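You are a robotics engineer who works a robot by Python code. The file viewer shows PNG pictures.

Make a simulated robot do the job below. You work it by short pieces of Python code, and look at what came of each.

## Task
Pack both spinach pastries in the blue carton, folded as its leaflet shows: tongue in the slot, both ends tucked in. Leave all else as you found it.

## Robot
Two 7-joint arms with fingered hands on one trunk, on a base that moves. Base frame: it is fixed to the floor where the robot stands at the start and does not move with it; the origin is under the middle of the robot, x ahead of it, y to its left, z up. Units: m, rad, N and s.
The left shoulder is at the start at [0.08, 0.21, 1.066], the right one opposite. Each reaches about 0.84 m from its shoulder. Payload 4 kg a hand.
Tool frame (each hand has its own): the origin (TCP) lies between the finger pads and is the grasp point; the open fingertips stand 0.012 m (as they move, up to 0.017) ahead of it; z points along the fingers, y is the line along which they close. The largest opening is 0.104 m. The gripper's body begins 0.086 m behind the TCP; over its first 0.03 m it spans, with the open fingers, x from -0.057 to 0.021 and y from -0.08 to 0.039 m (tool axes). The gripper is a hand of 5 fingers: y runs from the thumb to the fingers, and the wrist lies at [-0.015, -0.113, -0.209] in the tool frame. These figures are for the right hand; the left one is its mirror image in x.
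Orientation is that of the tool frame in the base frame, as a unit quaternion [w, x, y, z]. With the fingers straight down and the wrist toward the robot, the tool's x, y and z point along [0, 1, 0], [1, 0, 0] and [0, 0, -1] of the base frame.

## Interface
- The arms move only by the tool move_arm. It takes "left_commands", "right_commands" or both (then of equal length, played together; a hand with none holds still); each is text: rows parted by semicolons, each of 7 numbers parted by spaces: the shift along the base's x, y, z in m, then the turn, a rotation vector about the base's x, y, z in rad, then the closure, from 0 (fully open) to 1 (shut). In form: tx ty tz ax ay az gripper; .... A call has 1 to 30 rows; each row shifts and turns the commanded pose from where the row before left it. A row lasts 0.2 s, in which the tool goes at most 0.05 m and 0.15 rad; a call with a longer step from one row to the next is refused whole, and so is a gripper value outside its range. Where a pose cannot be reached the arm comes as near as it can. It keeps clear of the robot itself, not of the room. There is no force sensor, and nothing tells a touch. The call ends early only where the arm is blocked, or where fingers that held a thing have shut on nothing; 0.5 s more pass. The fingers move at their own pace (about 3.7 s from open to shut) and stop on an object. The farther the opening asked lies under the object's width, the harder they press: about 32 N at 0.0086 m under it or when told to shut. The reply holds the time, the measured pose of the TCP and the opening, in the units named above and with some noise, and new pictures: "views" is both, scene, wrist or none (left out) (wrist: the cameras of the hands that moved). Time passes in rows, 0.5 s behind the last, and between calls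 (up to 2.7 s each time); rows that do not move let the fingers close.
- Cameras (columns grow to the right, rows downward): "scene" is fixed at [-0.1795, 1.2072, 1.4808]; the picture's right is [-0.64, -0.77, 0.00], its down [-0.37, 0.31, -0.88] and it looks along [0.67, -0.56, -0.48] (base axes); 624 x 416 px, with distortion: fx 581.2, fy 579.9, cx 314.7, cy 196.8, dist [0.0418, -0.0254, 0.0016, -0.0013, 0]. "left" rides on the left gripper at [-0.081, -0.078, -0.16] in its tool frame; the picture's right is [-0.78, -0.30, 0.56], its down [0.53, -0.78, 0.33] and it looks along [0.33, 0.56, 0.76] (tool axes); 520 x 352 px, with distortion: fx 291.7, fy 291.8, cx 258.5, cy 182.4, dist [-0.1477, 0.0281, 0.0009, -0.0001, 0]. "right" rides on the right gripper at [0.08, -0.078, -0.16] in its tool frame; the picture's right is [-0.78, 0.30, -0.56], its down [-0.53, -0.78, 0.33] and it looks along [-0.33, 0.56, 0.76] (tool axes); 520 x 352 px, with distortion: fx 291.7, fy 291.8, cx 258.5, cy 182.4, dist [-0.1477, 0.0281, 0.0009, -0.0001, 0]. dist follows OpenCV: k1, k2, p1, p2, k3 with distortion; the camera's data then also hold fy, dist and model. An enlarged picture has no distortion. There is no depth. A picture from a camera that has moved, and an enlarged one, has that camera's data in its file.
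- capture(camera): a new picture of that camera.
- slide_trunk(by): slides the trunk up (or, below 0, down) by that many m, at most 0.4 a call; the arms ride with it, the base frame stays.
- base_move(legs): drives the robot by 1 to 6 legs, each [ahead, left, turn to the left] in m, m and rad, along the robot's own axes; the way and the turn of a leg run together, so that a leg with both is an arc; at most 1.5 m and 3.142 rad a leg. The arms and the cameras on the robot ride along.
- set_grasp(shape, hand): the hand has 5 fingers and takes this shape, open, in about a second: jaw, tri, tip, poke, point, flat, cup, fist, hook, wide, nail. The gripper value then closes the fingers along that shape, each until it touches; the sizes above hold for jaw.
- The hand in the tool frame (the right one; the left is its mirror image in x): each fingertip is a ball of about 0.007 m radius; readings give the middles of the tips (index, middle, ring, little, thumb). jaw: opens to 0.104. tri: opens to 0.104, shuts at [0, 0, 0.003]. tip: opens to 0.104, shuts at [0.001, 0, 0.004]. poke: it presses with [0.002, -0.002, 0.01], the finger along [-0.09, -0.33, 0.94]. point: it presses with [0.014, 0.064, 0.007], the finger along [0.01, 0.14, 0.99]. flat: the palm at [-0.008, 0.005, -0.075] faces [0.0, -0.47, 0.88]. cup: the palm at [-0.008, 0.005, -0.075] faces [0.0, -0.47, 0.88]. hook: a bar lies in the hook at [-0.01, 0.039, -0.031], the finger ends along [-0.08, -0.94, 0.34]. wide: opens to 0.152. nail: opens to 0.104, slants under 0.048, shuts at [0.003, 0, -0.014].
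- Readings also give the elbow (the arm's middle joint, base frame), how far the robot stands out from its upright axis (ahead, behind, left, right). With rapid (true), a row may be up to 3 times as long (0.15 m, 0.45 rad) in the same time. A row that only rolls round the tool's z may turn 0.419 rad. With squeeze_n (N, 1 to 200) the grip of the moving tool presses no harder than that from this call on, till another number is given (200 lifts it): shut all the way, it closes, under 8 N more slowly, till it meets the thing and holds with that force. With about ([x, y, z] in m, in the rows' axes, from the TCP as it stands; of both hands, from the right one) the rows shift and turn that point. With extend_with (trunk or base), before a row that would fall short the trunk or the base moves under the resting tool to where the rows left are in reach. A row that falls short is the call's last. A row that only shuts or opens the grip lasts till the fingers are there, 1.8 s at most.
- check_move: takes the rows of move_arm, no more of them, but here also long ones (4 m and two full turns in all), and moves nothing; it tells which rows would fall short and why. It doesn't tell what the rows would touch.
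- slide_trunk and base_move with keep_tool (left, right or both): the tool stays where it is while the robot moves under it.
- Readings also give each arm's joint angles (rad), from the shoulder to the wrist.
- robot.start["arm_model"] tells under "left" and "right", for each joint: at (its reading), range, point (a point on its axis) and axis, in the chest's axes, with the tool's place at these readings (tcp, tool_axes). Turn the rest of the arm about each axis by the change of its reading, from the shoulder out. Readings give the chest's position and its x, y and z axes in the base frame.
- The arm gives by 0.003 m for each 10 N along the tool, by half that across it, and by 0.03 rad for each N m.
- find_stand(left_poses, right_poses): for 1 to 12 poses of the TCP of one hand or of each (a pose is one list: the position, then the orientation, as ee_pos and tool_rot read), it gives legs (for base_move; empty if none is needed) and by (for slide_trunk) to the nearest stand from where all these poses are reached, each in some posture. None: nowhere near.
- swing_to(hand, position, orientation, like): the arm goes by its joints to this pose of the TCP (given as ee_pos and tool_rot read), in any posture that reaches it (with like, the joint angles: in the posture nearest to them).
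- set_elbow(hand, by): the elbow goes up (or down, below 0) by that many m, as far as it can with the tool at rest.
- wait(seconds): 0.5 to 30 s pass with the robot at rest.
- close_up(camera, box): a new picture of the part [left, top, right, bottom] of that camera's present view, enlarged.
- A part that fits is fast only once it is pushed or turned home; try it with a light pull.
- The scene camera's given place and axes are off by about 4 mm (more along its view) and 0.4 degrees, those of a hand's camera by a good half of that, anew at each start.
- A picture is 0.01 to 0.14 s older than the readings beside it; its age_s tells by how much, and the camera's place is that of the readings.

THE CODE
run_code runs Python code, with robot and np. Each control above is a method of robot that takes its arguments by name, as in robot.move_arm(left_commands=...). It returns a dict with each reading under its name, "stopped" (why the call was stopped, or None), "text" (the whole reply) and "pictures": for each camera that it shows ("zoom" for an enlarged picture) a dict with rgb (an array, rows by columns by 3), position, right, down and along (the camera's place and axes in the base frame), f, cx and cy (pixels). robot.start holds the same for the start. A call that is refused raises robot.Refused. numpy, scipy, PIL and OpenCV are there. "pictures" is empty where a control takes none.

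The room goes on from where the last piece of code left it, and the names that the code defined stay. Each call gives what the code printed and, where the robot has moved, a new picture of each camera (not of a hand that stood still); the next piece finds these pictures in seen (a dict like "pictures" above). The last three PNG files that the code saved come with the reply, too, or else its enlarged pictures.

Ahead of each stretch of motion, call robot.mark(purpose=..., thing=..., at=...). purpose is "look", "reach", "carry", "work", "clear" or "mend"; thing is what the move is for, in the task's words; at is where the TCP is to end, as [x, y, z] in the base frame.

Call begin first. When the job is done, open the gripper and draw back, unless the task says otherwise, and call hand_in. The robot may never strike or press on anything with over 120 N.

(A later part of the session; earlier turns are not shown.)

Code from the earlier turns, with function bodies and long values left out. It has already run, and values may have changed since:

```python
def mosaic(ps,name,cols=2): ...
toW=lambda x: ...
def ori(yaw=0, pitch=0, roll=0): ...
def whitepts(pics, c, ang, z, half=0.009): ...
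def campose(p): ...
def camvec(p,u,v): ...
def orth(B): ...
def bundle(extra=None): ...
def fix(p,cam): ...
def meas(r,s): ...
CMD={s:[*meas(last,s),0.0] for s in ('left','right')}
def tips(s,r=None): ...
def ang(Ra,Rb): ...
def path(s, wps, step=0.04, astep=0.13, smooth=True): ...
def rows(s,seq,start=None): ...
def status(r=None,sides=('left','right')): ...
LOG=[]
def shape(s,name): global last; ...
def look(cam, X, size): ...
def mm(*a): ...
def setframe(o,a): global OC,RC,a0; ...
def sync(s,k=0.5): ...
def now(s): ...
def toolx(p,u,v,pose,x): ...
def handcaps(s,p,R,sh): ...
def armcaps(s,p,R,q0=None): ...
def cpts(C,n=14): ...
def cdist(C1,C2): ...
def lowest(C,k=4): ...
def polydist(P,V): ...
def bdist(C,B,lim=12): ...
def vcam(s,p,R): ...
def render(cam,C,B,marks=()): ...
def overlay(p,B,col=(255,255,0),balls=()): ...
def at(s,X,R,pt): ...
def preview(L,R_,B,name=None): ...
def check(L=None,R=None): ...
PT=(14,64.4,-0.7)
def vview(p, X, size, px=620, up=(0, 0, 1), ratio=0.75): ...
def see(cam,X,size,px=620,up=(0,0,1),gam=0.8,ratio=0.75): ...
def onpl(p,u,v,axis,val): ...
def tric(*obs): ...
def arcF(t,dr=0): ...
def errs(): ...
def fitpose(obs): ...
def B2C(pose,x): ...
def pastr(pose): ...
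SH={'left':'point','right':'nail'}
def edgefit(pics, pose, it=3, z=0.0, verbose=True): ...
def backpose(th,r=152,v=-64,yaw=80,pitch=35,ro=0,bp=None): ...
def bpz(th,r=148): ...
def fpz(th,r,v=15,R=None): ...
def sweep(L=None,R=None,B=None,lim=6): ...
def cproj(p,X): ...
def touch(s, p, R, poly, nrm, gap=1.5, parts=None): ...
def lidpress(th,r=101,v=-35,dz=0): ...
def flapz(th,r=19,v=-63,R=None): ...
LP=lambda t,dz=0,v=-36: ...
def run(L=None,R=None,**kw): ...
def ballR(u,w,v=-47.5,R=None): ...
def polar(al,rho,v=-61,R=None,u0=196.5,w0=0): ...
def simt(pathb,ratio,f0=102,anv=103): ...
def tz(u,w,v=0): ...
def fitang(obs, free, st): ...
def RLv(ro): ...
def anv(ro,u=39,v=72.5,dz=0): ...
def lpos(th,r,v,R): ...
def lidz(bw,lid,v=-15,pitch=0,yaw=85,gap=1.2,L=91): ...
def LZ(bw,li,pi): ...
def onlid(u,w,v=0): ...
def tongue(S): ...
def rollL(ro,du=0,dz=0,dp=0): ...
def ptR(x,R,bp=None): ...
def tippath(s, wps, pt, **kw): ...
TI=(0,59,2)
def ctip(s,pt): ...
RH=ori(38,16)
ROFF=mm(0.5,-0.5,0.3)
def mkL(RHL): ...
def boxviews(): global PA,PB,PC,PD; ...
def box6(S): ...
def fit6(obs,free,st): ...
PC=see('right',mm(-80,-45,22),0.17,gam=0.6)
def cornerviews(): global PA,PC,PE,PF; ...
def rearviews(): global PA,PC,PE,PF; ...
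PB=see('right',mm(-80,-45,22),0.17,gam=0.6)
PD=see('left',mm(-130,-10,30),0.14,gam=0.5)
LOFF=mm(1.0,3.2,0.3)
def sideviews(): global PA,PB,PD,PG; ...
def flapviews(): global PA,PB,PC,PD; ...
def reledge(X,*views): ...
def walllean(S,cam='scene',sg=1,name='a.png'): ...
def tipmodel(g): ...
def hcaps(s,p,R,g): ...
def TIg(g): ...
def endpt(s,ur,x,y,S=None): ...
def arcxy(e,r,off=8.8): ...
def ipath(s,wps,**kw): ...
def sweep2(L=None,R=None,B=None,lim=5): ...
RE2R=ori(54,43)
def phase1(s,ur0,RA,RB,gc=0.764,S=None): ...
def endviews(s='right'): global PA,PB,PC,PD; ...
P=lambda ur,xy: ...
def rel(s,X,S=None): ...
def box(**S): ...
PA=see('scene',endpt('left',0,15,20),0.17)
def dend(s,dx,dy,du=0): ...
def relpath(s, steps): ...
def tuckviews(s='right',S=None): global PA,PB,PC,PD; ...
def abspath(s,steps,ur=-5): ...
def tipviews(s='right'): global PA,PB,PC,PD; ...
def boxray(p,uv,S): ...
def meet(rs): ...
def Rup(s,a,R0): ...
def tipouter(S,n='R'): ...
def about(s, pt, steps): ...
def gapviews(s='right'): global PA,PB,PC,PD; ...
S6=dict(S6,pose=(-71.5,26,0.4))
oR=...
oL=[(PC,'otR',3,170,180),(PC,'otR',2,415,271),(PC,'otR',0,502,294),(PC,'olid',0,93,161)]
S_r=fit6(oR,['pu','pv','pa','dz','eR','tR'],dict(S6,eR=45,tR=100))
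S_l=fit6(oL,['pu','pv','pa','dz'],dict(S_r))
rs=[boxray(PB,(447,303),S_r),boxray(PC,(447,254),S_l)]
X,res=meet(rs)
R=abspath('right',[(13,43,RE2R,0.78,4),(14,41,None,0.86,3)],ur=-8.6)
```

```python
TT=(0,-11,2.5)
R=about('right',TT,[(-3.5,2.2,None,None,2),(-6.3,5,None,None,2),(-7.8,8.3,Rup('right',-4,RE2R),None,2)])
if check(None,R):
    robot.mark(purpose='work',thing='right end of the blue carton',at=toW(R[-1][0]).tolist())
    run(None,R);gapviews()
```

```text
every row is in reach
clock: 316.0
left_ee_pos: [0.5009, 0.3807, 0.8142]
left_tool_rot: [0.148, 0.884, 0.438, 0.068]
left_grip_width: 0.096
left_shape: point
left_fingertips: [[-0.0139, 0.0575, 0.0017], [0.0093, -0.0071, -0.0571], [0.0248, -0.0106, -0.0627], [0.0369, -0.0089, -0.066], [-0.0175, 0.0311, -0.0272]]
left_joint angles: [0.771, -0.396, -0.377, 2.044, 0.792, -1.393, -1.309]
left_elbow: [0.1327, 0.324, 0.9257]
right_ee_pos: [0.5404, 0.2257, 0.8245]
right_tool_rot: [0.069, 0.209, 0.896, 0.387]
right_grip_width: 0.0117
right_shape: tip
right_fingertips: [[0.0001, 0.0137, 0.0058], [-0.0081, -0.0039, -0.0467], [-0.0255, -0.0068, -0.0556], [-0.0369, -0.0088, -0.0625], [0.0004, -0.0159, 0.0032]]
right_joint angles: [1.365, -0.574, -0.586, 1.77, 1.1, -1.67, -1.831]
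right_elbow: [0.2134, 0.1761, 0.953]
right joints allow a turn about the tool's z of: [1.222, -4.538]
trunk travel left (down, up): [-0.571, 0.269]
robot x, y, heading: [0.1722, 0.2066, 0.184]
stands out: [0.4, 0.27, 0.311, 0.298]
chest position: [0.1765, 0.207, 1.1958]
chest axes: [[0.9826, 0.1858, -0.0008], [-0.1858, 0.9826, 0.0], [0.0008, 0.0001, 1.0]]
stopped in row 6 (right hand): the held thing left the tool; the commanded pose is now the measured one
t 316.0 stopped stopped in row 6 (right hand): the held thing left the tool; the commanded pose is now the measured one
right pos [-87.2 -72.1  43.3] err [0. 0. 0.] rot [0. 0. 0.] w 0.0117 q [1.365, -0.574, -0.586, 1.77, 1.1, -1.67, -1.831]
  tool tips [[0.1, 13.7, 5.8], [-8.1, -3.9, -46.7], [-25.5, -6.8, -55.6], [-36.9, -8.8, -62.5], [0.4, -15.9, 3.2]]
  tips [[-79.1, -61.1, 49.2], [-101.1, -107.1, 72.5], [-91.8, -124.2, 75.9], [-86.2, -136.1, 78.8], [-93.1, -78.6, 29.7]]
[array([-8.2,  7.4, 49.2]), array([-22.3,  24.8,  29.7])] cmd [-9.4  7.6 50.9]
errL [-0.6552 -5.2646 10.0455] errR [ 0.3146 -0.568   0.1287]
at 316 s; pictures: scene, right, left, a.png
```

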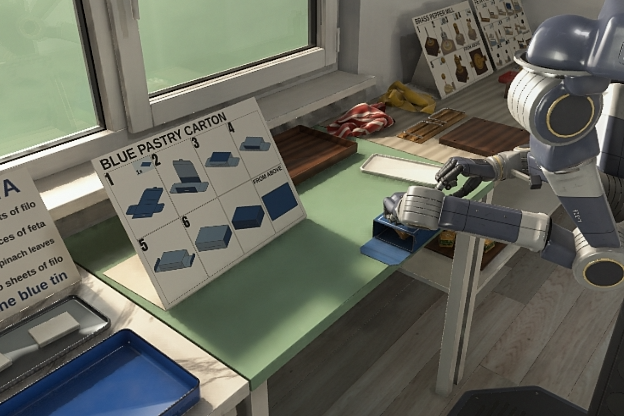

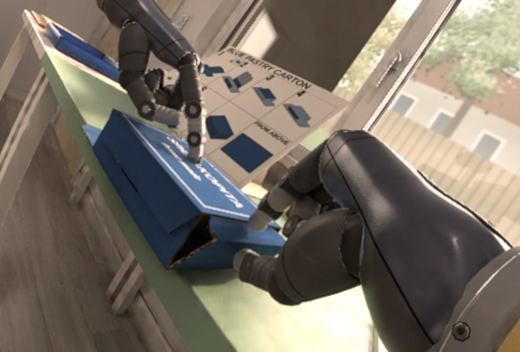

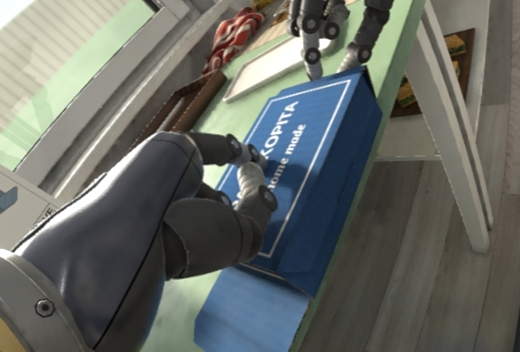

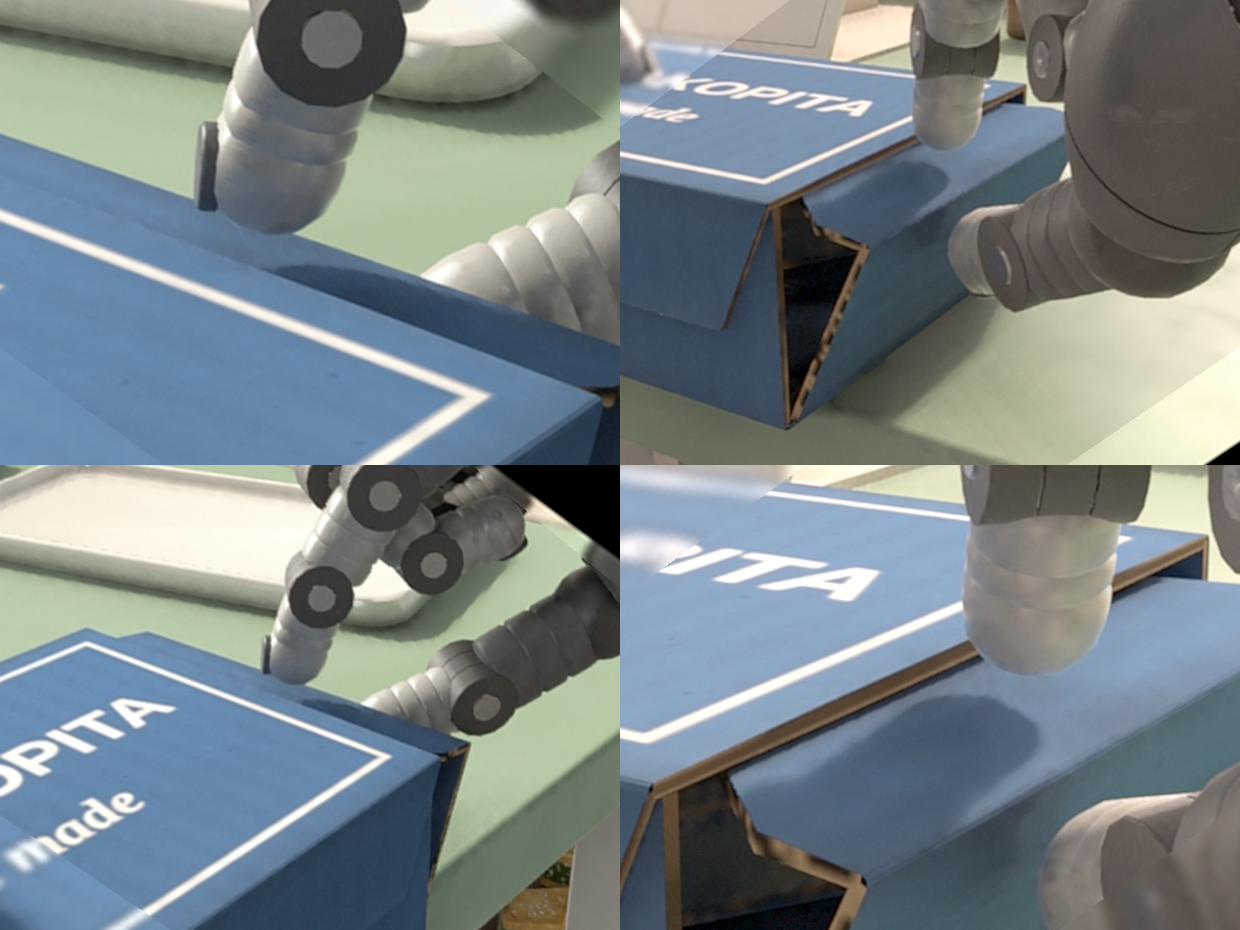

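```python
CMD['left'][0],CMD['left'][1]=meas(LOG[-2][0],'left')
def THg(g): return (0,-(7.5+52*(1-g)),3)
def thpath(s,wps,**kw):
    q=tippath(s,wps,THg(CMD[s][2]),**kw);m=np.array([-1 if s=='left' else 1,1,1])/1000;t0=np.array(THg(CMD[s][2]))
    return [(p+R@((t0-np.array(THg(g)))*m),R,g) for p,R,g in q]
t0=rel('right',ctip('right',THg(CMD['right'][2])));print(t0,CMD['right'][2])
R=thpath('right',[(endpt('right',t0[0],22.5,31.5),None,0.75,3),(endpt('right',t0[0],15.5,34),None,None,2),(endpt('right',t0[0],9,34.5),None,None,3)])
L=path('left',[(CMD['left'][0]+mm(0,0,-3),None,None,2)])
sweep2(None,R,box6(dict(S6,eR=90,tR=90,dz=-2.6)))
if check(L,R):
    robot.mark(purpose='work',thing='right end of the blue carton',at=toW(R[-1][0]).tolist())
    run(L,R)
    PA=see('left',endpt('right',-20,5,40),0.08,gam=0.7);PB=see('right',endpt('right',-15,0,25),0.12,gam=0.6);PC=see('scene',endpt('left',0,15,20),0.17);PD=see('right',endpt('right',-45,0,36),0.04,gam=0.6)
    mosaic([PA,PB,overlay(PC,{'a':box6(S6)['tL']}),PD],'a.png',2);print([rel('right',x) for x in tips('right')[[0,4]]])
```

```text
[-21.6  24.5  30.6] 0.86
5 {'eR': (4.9, 'r_th2')}
6 {'lid': (4.9, 'r_th2'), 'eR': (2.7, 'r_th2'), 'tR': (3.8, 'r_th2')}
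7 {'lid': (3.5, 'r_th2'), 'eR': (1.0, 'r_th2'), 'tR': (2.2, 'r_th2')}
min LR (58.9, 'l_idx2', 'r_idx2', 7)
every row is in reach
t 318.1 stopped None
left pos [-98.5  87.6  31.1] err [1.3 0.5 4.7] rot [-0.014 -0.01   0.001] w 0.096 q [0.771, -0.394, -0.374, 2.037, 0.792, -1.391, -1.318]
  tool tips [[-12.3, 61.6, 0.4], [9.3, -7.1, -57.1], [24.8, -10.6, -62.7], [36.9, -8.9, -66.0], [-17.5, 31.1, -27.2]]
  tips [[-68.4, 36.0, 50.5], [-107.9, 112.7, 82.9], [-99.8, 126.9, 87.0], [-90.4, 134.6, 90.5], [-97.4, 60.6, 67.0]]
right pos [-84.5 -53.3  52.5] err [0.4 0.2 1.2] rot [-0.002  0.     0.002] w 0.0246 q [1.34, -0.618, -0.618, 1.801, 1.075, -1.623, -1.82]
  tool tips [[1.4, 19.9, 4.8], [-8.1, -3.9, -46.7], [-25.5, -6.8, -55.6], [-36.9, -8.8, -62.5], [-1.0, -21.3, 3.0]]
  tips [[-75.3, -38.7, 63.6], [-98.3, -88.2, 81.8], [-89.0, -105.3, 85.2], [-83.4, -117.2, 88.1], [-91.6, -63.7, 35.1]]
[array([ -4.2, -15. ,  63.6]), array([-20.7,   9.9,  35.1])]
at 318 s; pictures: scene, right, a.png
```

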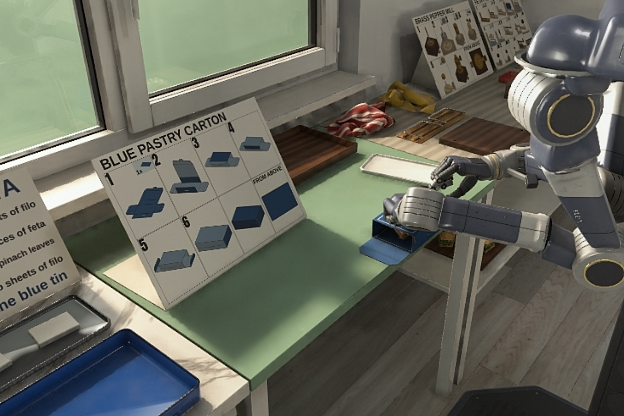

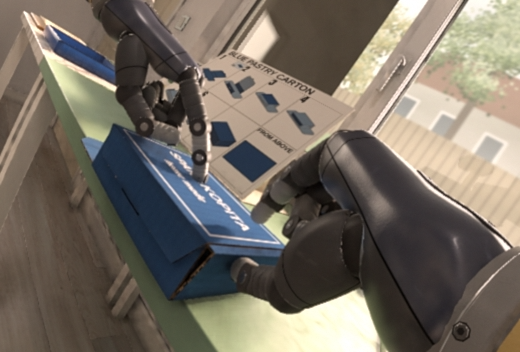

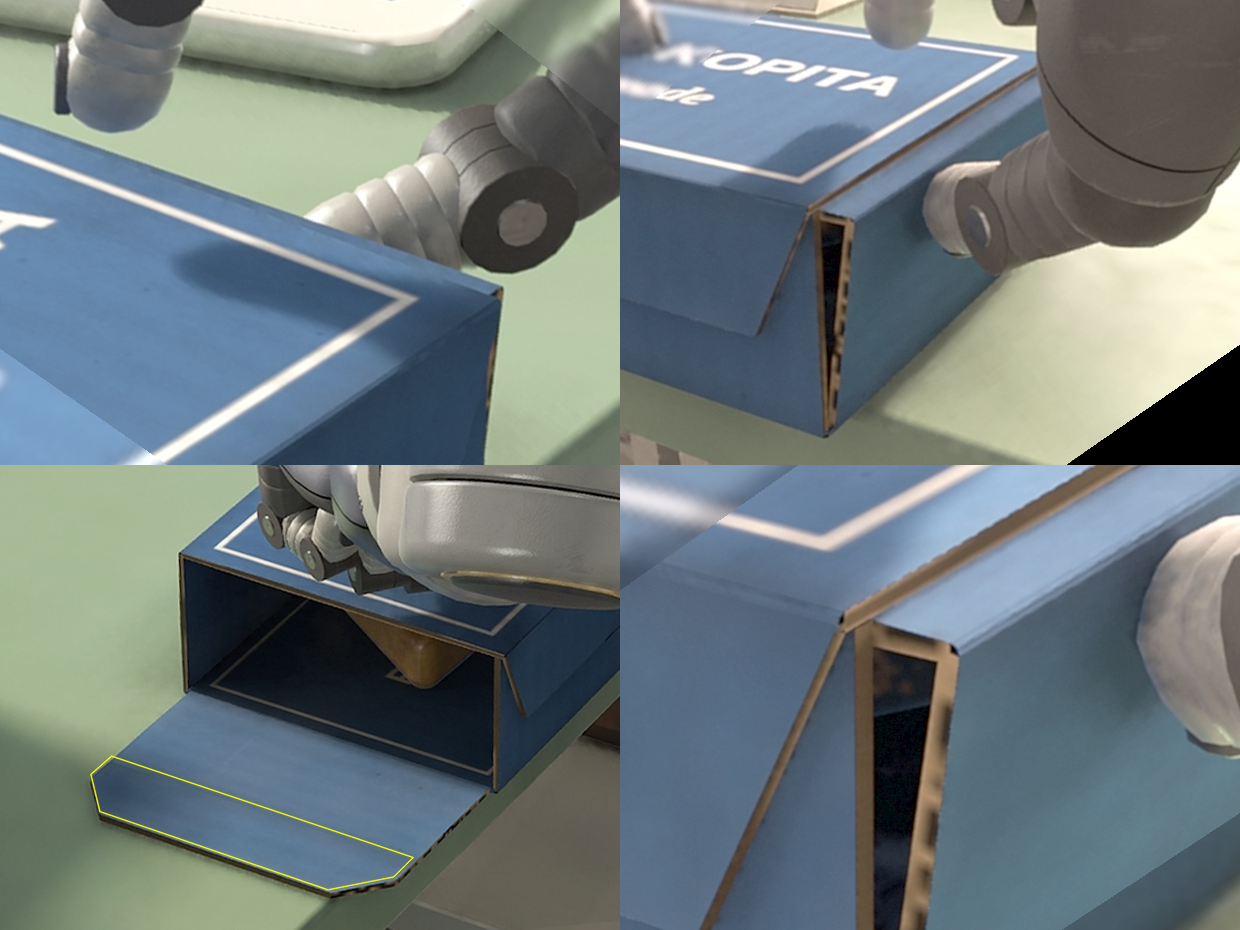

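```python
R=about('right',THg(0.75),[(-5.8,0,None,None,3),(-5.8,0,None,None,1)])
robot.mark(purpose='work',thing='right end of the blue carton',at=toW(R[-1][0]).tolist())
run(None,R)
def homeviews(s='right'):
    global PA,PB,PC,PD
    o='left' if s=='right' else 'right'
    PA=see(o,endpt(s,-20,5,40),0.08,gam=0.7);PB=see(s,endpt(s,-15,0,25),0.12,gam=0.6);PC=see('scene',endpt('left',0,15,20),0.17);PD=see(s,endpt(s,-45,0,36),0.04,gam=0.6)
    mosaic([PA,PB,overlay(PC,{'a':box6(S6)['tL']}) if s=='right' else PC,PD],'a.png',2);print([rel(s,x) for x in tips(s)[[0,4]]])
homeviews()
```

```text
t 319.0 stopped None
right pos [-85.8 -47.5  53.7] err [-0.8  0.2  2.4] rot [-0.001  0.002  0.002] w 0.0241 q [1.333, -0.634, -0.625, 1.805, 1.068, -1.609, -1.826]
  tool tips [[1.4, 19.9, 4.8], [-8.1, -3.9, -46.7], [-25.5, -6.8, -55.6], [-36.9, -8.8, -62.5], [0.1, -21.7, 2.8]]
  tips [[-76.5, -32.9, 64.8], [-99.5, -82.4, 83.0], [-90.2, -99.5, 86.4], [-84.5, -111.4, 89.3], [-94.0, -57.6, 36.2]]
[array([ -5.4, -20.8,  64.8]), array([-23.1,   3.7,  36.2])]
at 319 s; pictures: scene, right, left, a.png
```

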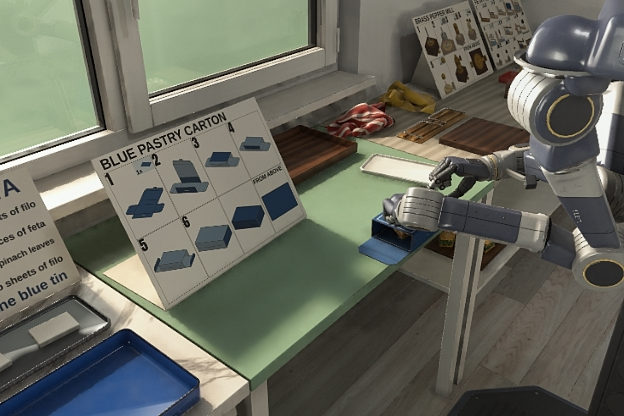

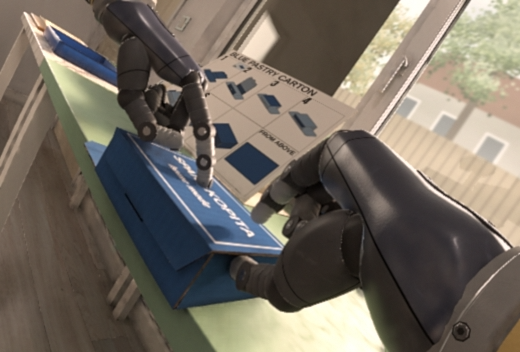

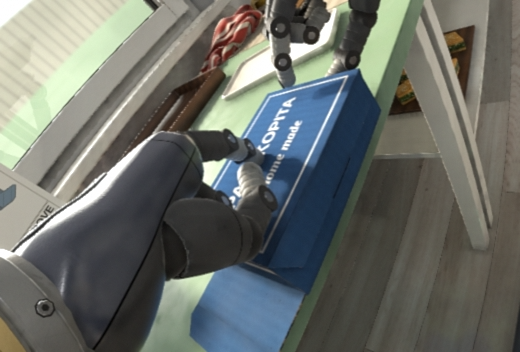

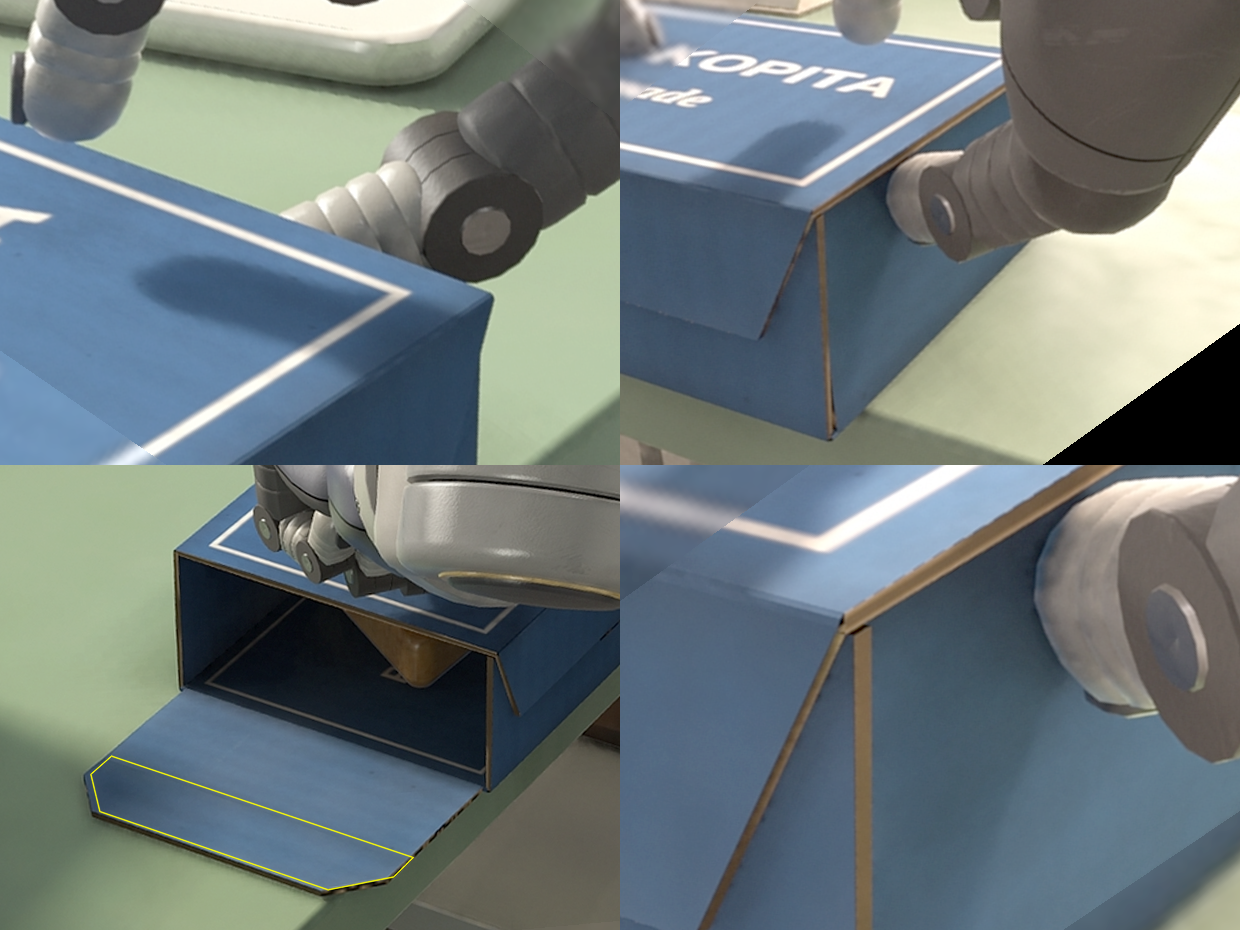

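```python
SA=fit6([(PC,'tL',1,387,414),(PC,'tL',2,320,425),(PC,'tL',3,92,347),(PC,'tL',4,84,310),(PC,'base',2,183,223),(PC,'base',3,486,324)],['pu','pv','pa'],dict(S6,eR=91,tR=88))
S6=SA;print(np.round(box6(S6)['tL']*1000,1))
RE1L=ori(-38,44);RE2L=ori(-54,43)
pre=endpt('left',-66,43,-12)+LOFF;ptpre=at('left',pre,RE1L,TI)+RE1L@(np.array(PT)*[-1,1,1]/1000)
l0=ctip('left',PT)
L=tippath('left',[(l0,None,None,2),(l0+mm(0,0,22),None,None,2),(mm(-105,95,74),ori(-44,28),None,3),(mm(-143,135,32),RE1L,None,3),(ptpre,None,None,3)],PT)
hold=B2C(S6['pose'],(5,-10,0));r0=CMD['right'][0]
R=path('right',[(r0+dend('right',10,0),None,None,2),(r0+dend('right',16,28),None,None,3),(at('right',hold+mm(0,0,100),RH,PT),RH,None,6)])
sweep2(L,R,box6(S6))
if check(L,R):
    robot.mark(purpose='reach',thing='left end of the blue carton',at=toW(L[-1][0]).tolist())
    run(L,R)
    PA=see('right',endpt('right',-15,0,25),0.14,gam=0.6);PB=see('scene',endpt('left',0,-30,20),0.26);PC=see('left',B2C(S6['pose'],(-50,30,22)),0.2,gam=0.6);PD=see('right',B2C(S6['pose'],(-50,0,22)),0.08,gam=0.5)
    mosaic([PA,overlay(PB,{'a':box6(S6)['tL']}),PC,PD],'a.png',2)
```

```text
{'pu': -71.7, 'pv': 28.0, 'pa': -0.1} res mm [-0.4, 0.2, -0.1, 0.7, 0.2, 0.2, 0.1, 0.2, -0.2, -0.7, 0.4, -0.6]
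[[-119.5  149.8    0. ]
 [-119.5  160.3    0. ]
 [-107.4  174.3    0. ]
 [ -35.4  174.1    0. ]
 [ -23.5  160.1    0. ]
 [ -23.5  149.6    0. ]]
0 {'lid': (-5.2, 'l_idx2')} {'eR': (3.8, 'r_th2')}
1 {'lid': (-5.2, 'l_idx2')}
2 {'lid': (5.0, 'l_idx2')}
min LR (59.5, 'l_idx2', 'r_idx2', 0)
right hand would fall short: row 11 (row 11: the arm would meet the robot's body; short by 0.004 m and 0.035 rad; another posture of the arm reaches the last pose; with extend_with the robot looks for a place from which the rows are in reach)
at 319 s; pictures: scene
```

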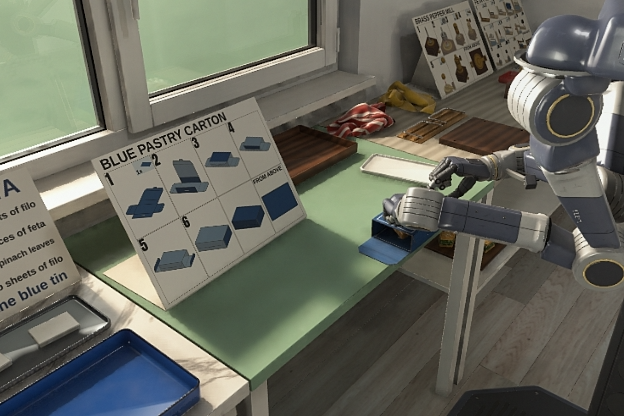

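```python
RH3=ori(55,16)
R=path('right',[(r0+dend('right',10,0),None,None,2),(r0+dend('right',16,28),None,None,3),(at('right',hold+mm(0,0,93),RH3,PT),RH3,None,6)])
sweep2(L,R,box6(S6))
check(L,R+[(R[-1][0]+mm(0,0,-25),RH3,0.75),(R[-1][0]+mm(0,0,-50),RH3,0.75)])
if check(L,R):
    robot.mark(purpose='reach',thing='left end of the blue carton',at=toW(L[-1][0]).tolist())
    run(L,R)
    PA=see('right',endpt('right',-15,0,25),0.14,gam=0.6);PB=see('scene',endpt('left',0,-30,20),0.26);PC=see('left',B2C(S6['pose'],(-50,30,22)),0.2,gam=0.6);PD=see('right',B2C(S6['pose'],(-50,0,22)),0.08,gam=0.5)
    mosaic([PA,overlay(PB,{'a':box6(S6)['tL']}),PC,PD],'a.png',2)
```

```text
0 {'lid': (-5.2, 'l_idx2')} {'eR': (3.8, 'r_th2')}
1 {'lid': (-5.2, 'l_idx2')}
2 {'lid': (5.0, 'l_idx2')}
min LR (59.5, 'l_idx2', 'r_idx2', 0)
every row is in reach
every row is in reach
t 323.2 stopped None
left pos [-170.7  180.5  -52.1] err [ 0.3 -0.4 -0.8] rot [-0.006 -0.004 -0.002] w 0.096 q [0.274, -0.494, 0.49, 1.45, 1.733, -1.45, -2.108]
  tool tips [[-14.1, 61.4, -0.7], [9.3, -7.1, -57.1], [24.8, -10.6, -62.7], [36.9, -8.9, -66.0], [-17.5, 31.1, -27.2]]
  tips [[-145.2, 142.8, -8.6], [-200.3, 215.7, -16.3], [-195.8, 231.9, -14.8], [-189.2, 242.1, -11.2], [-179.0, 164.9, -10.8]]
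right pos [-91.6 -41.1  75.5] err [-1.  -0.5  1. ] rot [ 0.004 -0.002 -0.006] w 0.0242 q [1.244, -0.607, -1.047, 2.108, 0.372, -1.494, -1.29]
  tool tips [[0.2, 20.5, 4.8], [-8.1, -3.9, -46.7], [-25.5, -6.8, -55.6], [-36.9, -8.8, -62.5], [0.1, -21.7, 2.8]]
  tips [[-79.6, -23.8, 76.7], [-94.7, -59.5, 119.3], [-83.6, -73.9, 127.0], [-76.5, -83.6, 133.1], [-103.3, -57.4, 66.8]]
at 323 s; pictures: scene, right, left, a.png
```

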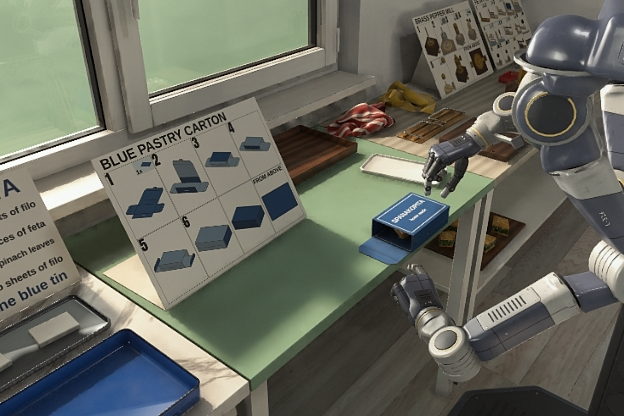

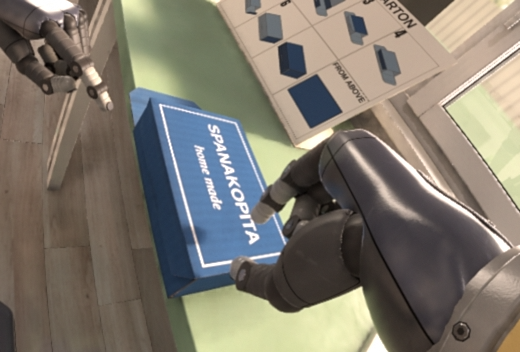

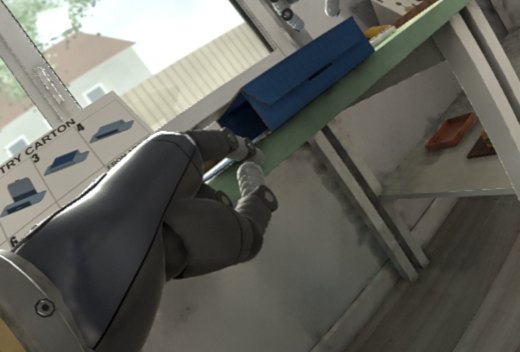

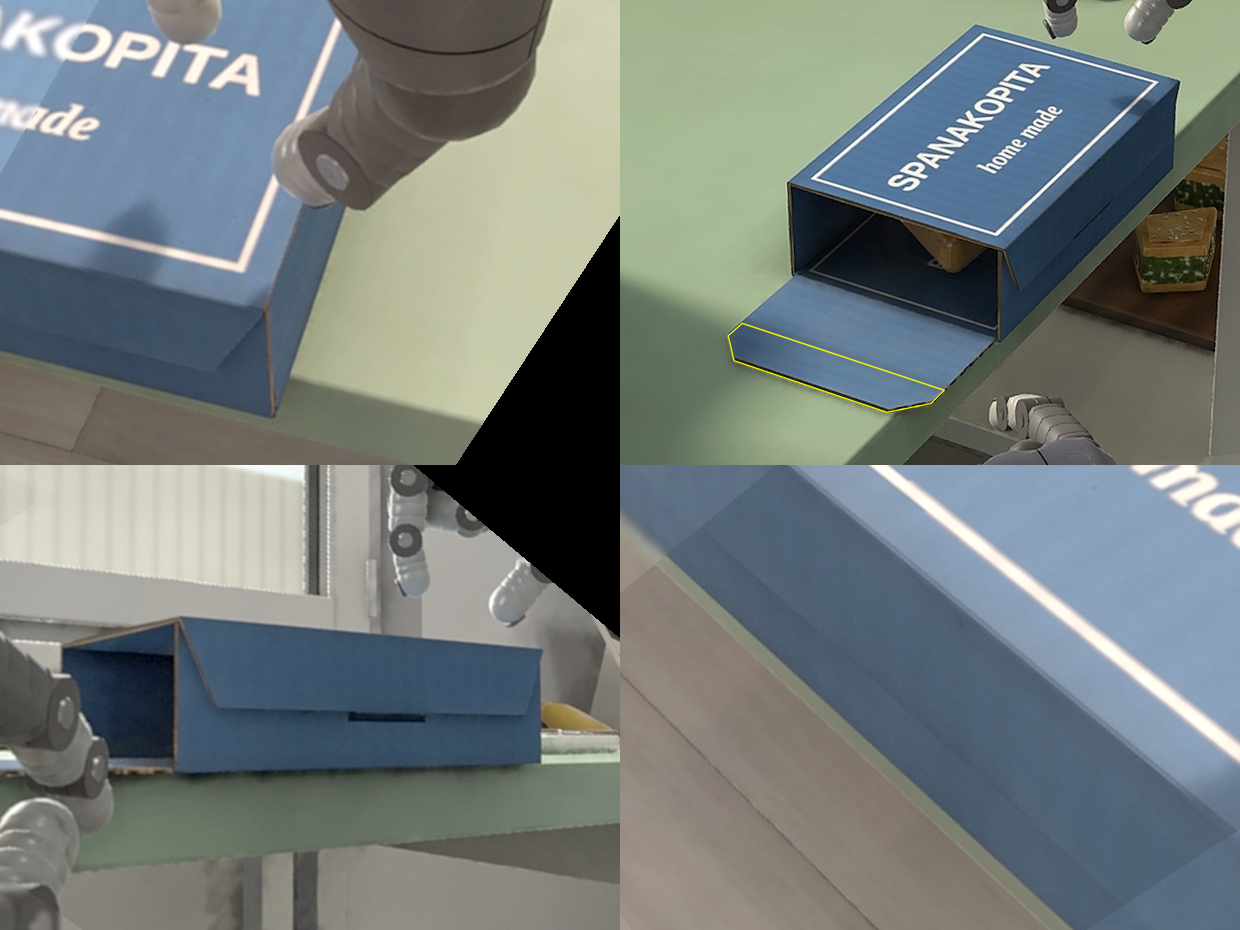

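```python
LOFF=mm(0,0.3,0.5)
shape('right','point');SH['right']='point'
shape('left','tip');SH['left']='tip'
S6=dict(S6,pose=(-71.7,27.4,-0.1))
R=tippath('right',[(hold+mm(0,0,56)+ROFF,None,None,2),(hold+mm(-1,-1.5,43.5)+ROFF,None,None,3)],PT)
P=lambda ur,xy: endpt('left',ur,*xy)+LOFF
w=[(P(-47.3,(43,-13.5)),None,0,5),(P(-47,arcxy(15,43)),None,0,2),(P(-44.5,arcxy(30,44)),None,0,2),(P(-41,arcxy(45,46)),None,0,2),(P(-33,arcxy(57,51)),None,0,2),(P(-23,arcxy(66,56)),None,0,3)]
L=ipath('left',w);es=[0,0,0,0,0,7,15,22,30,37,45,51,57,60,63,66]
sweep2(L,R,lambda i:box6(dict(S6,eL=es[i])),lim=3)
if check(L,R):
    robot.mark(purpose='work',thing='left end of the blue carton',at=toW(L[-1][0]).tolist())
    run(L,R,squeeze_n=20)
    endviews('left');B=box6(dict(S6,eL=66));mosaic([overlay(p,{k:B[k] for k in ('eL','tL','lid')},balls=tips('left')[[0]]) for p in (PA,PB,PC,PD)],'a.png',2)
```

```text
t 324.8 stopped None
right pos [-91.8 -41.2  75.3] err [-1.2 -0.6  0.8] rot [ 0.006 -0.002 -0.006] w 0.0 q [1.243, -0.607, -1.045, 2.108, 0.374, -1.492, -1.292]
  tool tips [[14.1, 66.3, -2.2], [-9.7, -8.4, -51.6], [-24.5, -11.4, -57.8], [-38.3, -10.4, -60.8], [18.5, 34.0, -27.5]]
  tips [[-66.9, 18.4, 96.1], [-97.0, -65.2, 122.5], [-87.6, -77.6, 127.6], [-76.2, -85.5, 130.7], [-92.5, -10.2, 111.3]]
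t 325.7 stopped None
left pos [-170.8  180.6  -51.9] err [ 0.2 -0.4 -0.6] rot [-0.005 -0.005  0.001] w 0.0988 q [0.274, -0.496, 0.49, 1.452, 1.731, -1.449, -2.107]
  tool tips [[-1.4, 58.3, 1.8], [8.4, -4.2, -48.0], [24.1, -8.3, -56.5], [37.2, -9.1, -63.2], [-1.4, -54.8, 2.9]]
  tips [[-137.8, 153.1, -12.4], [-194.5, 209.7, -20.5], [-191.8, 227.5, -17.3], [-187.9, 241.1, -13.1], [-201.0, 202.3, -92.3]]
2 {'lid': (-2.1, 'r_idx2')}
3 {'face': (2.5, 'l_idx2')} {'lid': (-6.5, 'r_idx2')}
4 {'tL': (2.9, 'l_idx2'), 'face': (1.5, 'l_idx2')} {'lid': (-6.9, 'r_idx2'), 'eR': (1.5, 'r_mid1'), 'tR': (1.5, 'r_mid1')}
5 {'tL': (2.4, 'l_idx2'), 'top': (2.6, 'l_idx2'), 'face': (1.3, 'l_idx2')} {'lid': (-6.9, 'r_idx2'), 'eR': (1.5, 'r_mid1'), 'tR': (1.5, 'r_mid1')}
6 {'eL': (0.8, 'l_idx2'), 'tL': (-0.3, 'l_idx2'), 'top': (2.5, 'l_idx2'), 'face': (2.5, 'l_idx2')} {'lid': (-6.9, 'r_idx2'), 'eR': (1.5, 'r_mid1'), 'tR': (1.5, 'r_mid1')}
7 {'eL': (0.7, 'l_idx2'), 'tL': (-0.8, 'l_idx2')} {'lid': (-6.9, 'r_idx2'), 'eR': (1.5, 'r_mid1'), 'tR': (1.5, 'r_mid1')}
8 {'eL': (1.6, 'l_idx2'), 'tL': (-0.0, 'l_idx2')} {'lid': (-6.9, 'r_idx2'), 'eR': (1.5, 'r_mid1'), 'tR': (1.5, 'r_mid1')}
9 {'eL': (1.5, 'l_idx2'), 'tL': (-0.1, 'l_idx2')} {'lid': (-6.9, 'r_idx2'), 'eR': (1.5, 'r_mid1'), 'tR': (1.5, 'r_mid1')}
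10 {'eL': (2.5, 'l_idx2'), 'tL': (1.2, 'l_idx2')} {'lid': (-6.9, 'r_idx2'), 'eR': (1.5, 'r_mid1'), 'tR': (1.5, 'r_mid1')}
11 {'tL': (0.8, 'l_idx2')} {'lid': (-6.9, 'r_idx2'), 'eR': (1.5, 'r_mid1'), 'tR': (1.5, 'r_mid1')}
12 {'tL': (1.5, 'l_idx2')} {'lid': (-6.9, 'r_idx2'), 'eR': (1.5, 'r_mid1'), 'tR': (1.5, 'r_mid1')}
13 {'tL': (0.8, 'l_idx2')} {'lid': (-6.9, 'r_idx2'), 'eR': (1.5, 'r_mid1'), 'tR': (1.5, 'r_mid1')}
14 {'tL': (0.8, 'l_idx2')} {'lid': (-6.9, 'r_idx2'), 'eR': (1.5, 'r_mid1'), 'tR': (1.5, 'r_mid1')}
15 {'tL': (1.6, 'l_idx2')} {'lid': (-6.9, 'r_idx2'), 'eR': (1.5, 'r_mid1'), 'tR': (1.5, 'r_mid1')}
min LR (110.8, 'l_idx2', 'r_idx2', 15)
every row is in reach
t 329.4 stopped None
left pos [-128.1  165.2   11.1] err [ 1.  -0.   2.6] rot [-0.007 -0.004  0.   ] w 0.09 q [0.283, -0.504, 0.389, 1.705, 1.689, -1.323, -1.876]
  tool tips [[0.8, 58.9, 1.8], [9.4, -4.8, -47.9], [25.1, -7.4, -55.7], [37.7, -7.5, -62.1], [0.0, -60.0, 0.6]]
  tips [[-93.4, 139.3, 51.1], [-151.4, 195.5, 41.9], [-147.5, 212.3, 45.6], [-143.3, 225.1, 50.1], [-161.6, 191.2, -31.3]]
right pos [-90.6 -41.   29.1] err [0.6 1.6 3.8] rot [ 0.013 -0.011 -0.003] w 0.0 q [1.201, -0.614, -0.92, 1.99, 0.454, -1.395, -1.424]
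  tool tips [[13.8, 63.8, -0.7], [-9.9, -7.0, -58.2], [-24.7, -10.0, -62.8], [-36.6, -9.8, -66.7], [18.6, 31.4, -27.2]]
  tips [[-66.9, 16.7, 48.4], [-96.2, -66.0, 82.8], [-86.5, -78.0, 86.3], [-77.3, -85.6, 90.1], [-93.1, -12.2, 64.3]]
at 335 s; pictures: scene, right, left, a.png
```

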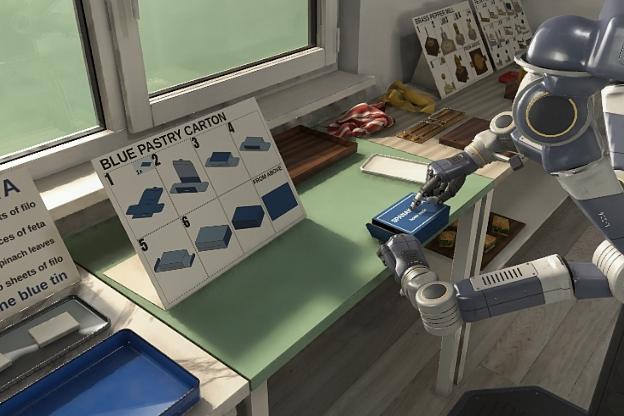

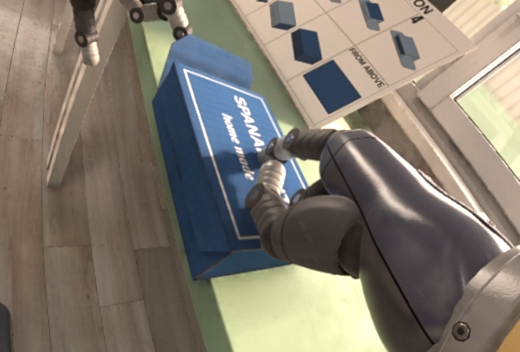

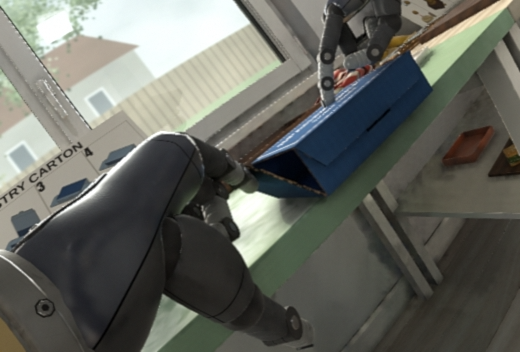

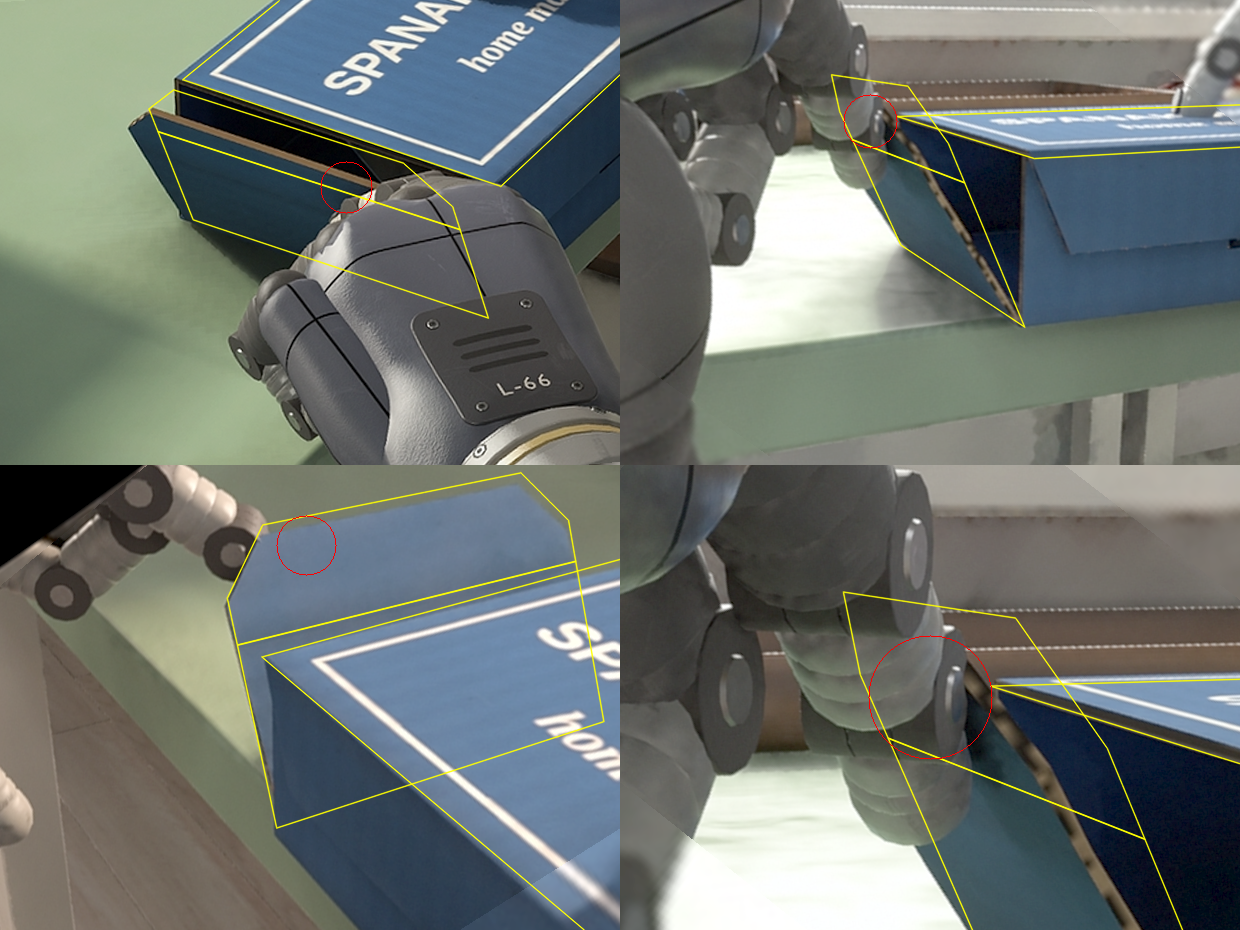

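```python
r=robot.capture(camera='left');print([k for k in r.keys()]);print(r['text'])
X=tips('left')[0]
P1=see('left',X+mm(-15,10,0),0.09,gam=0.5);P2=see('right',X+mm(-20,15,5),0.1,gam=0.6);P3=see('left',mm(-85,-20,55),0.14,gam=0.6);P4=see('scene',mm(-85,-20,55),0.14,gam=0.7)
mosaic([P1,P2,P3,P4],'a.png',2)
```

```text
['stopped', 'text', 'taken', 'pictures']
taken
at 342 s; pictures: a.png
```

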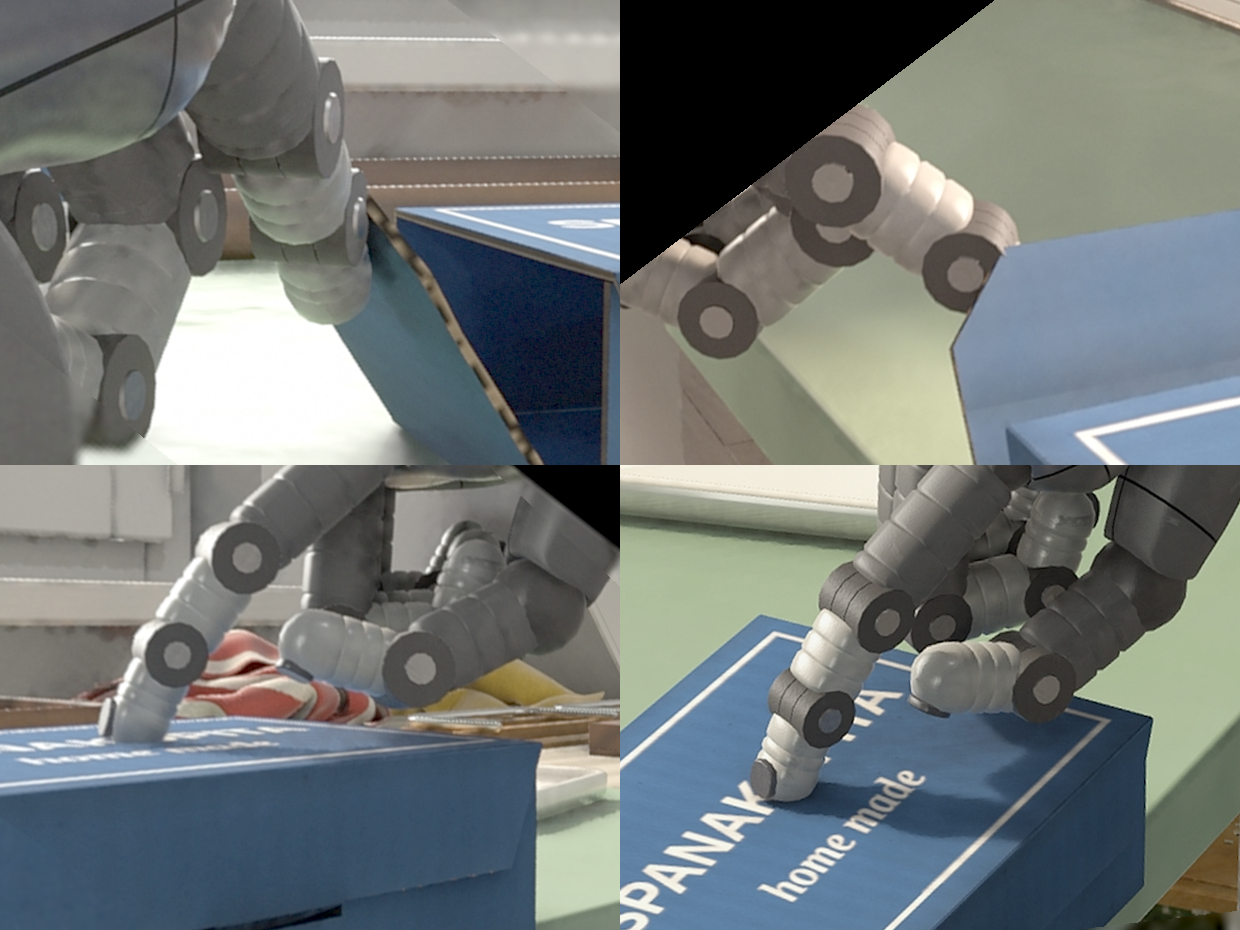

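```python
LOFF=mm(0,0.3,0)
w=[(P(-22,arcxy(72,58)),RE2L,0.47,9),(P(-10,arcxy(80,61)),None,0.77,6),(P(-5,(11,65)),None,None,2),(P(-5,(3.5,67)),None,None,3)]
L=ipath('left',w);es=list(np.linspace(66,72,9))+list(np.linspace(73.5,80,6))+[84,86,86,86,86];ts=[0]*16+[5,12,18,22]
sweep2(L,None,lambda i:box6(dict(S6,eL=es[i],tL=ts[i])),lim=0)
if check(L,None):
    robot.mark(purpose='work',thing='tab of the left end',at=toW(L[-1][0]).tolist())
    run(L,None);tipviews('left')
    PS=see('scene',endpt('left',5,5,45),0.13);mosaic([PS],'b.png',1)
```

```text
min LR (83.6, 'l_idx2', 'r_idx2', 19)
every row is in reach
t 349.7 stopped None
left pos [-83.6 126.1  58.5] err [1.9 1.2 1.5] rot [-0.007 -0.001  0.003] w 0.0238 q [0.101, -0.269, 0.426, 1.761, 1.517, -1.456, -1.606]
  tool tips [[-0.1, 18.8, 3.8], [9.4, -4.8, -47.9], [24.3, -6.3, -55.5], [35.9, -7.6, -62.0], [-0.1, -19.8, 2.8]]
  tips [[-74.0, 113.0, 68.7], [-97.4, 161.1, 90.0], [-89.1, 175.0, 94.5], [-82.9, 186.2, 98.3], [-91.1, 136.1, 42.9]]
[array([-2.5,  5.9, 68.7]), array([-19.6,  29. ,  42.9])] cmd [-5.   3.8 67. ]
errL [ 1.1714 -0.4766  1.9375] errR [-0.7746  1.9627  6.2419]
at 350 s; pictures: scene, left, a.png, b.png
```

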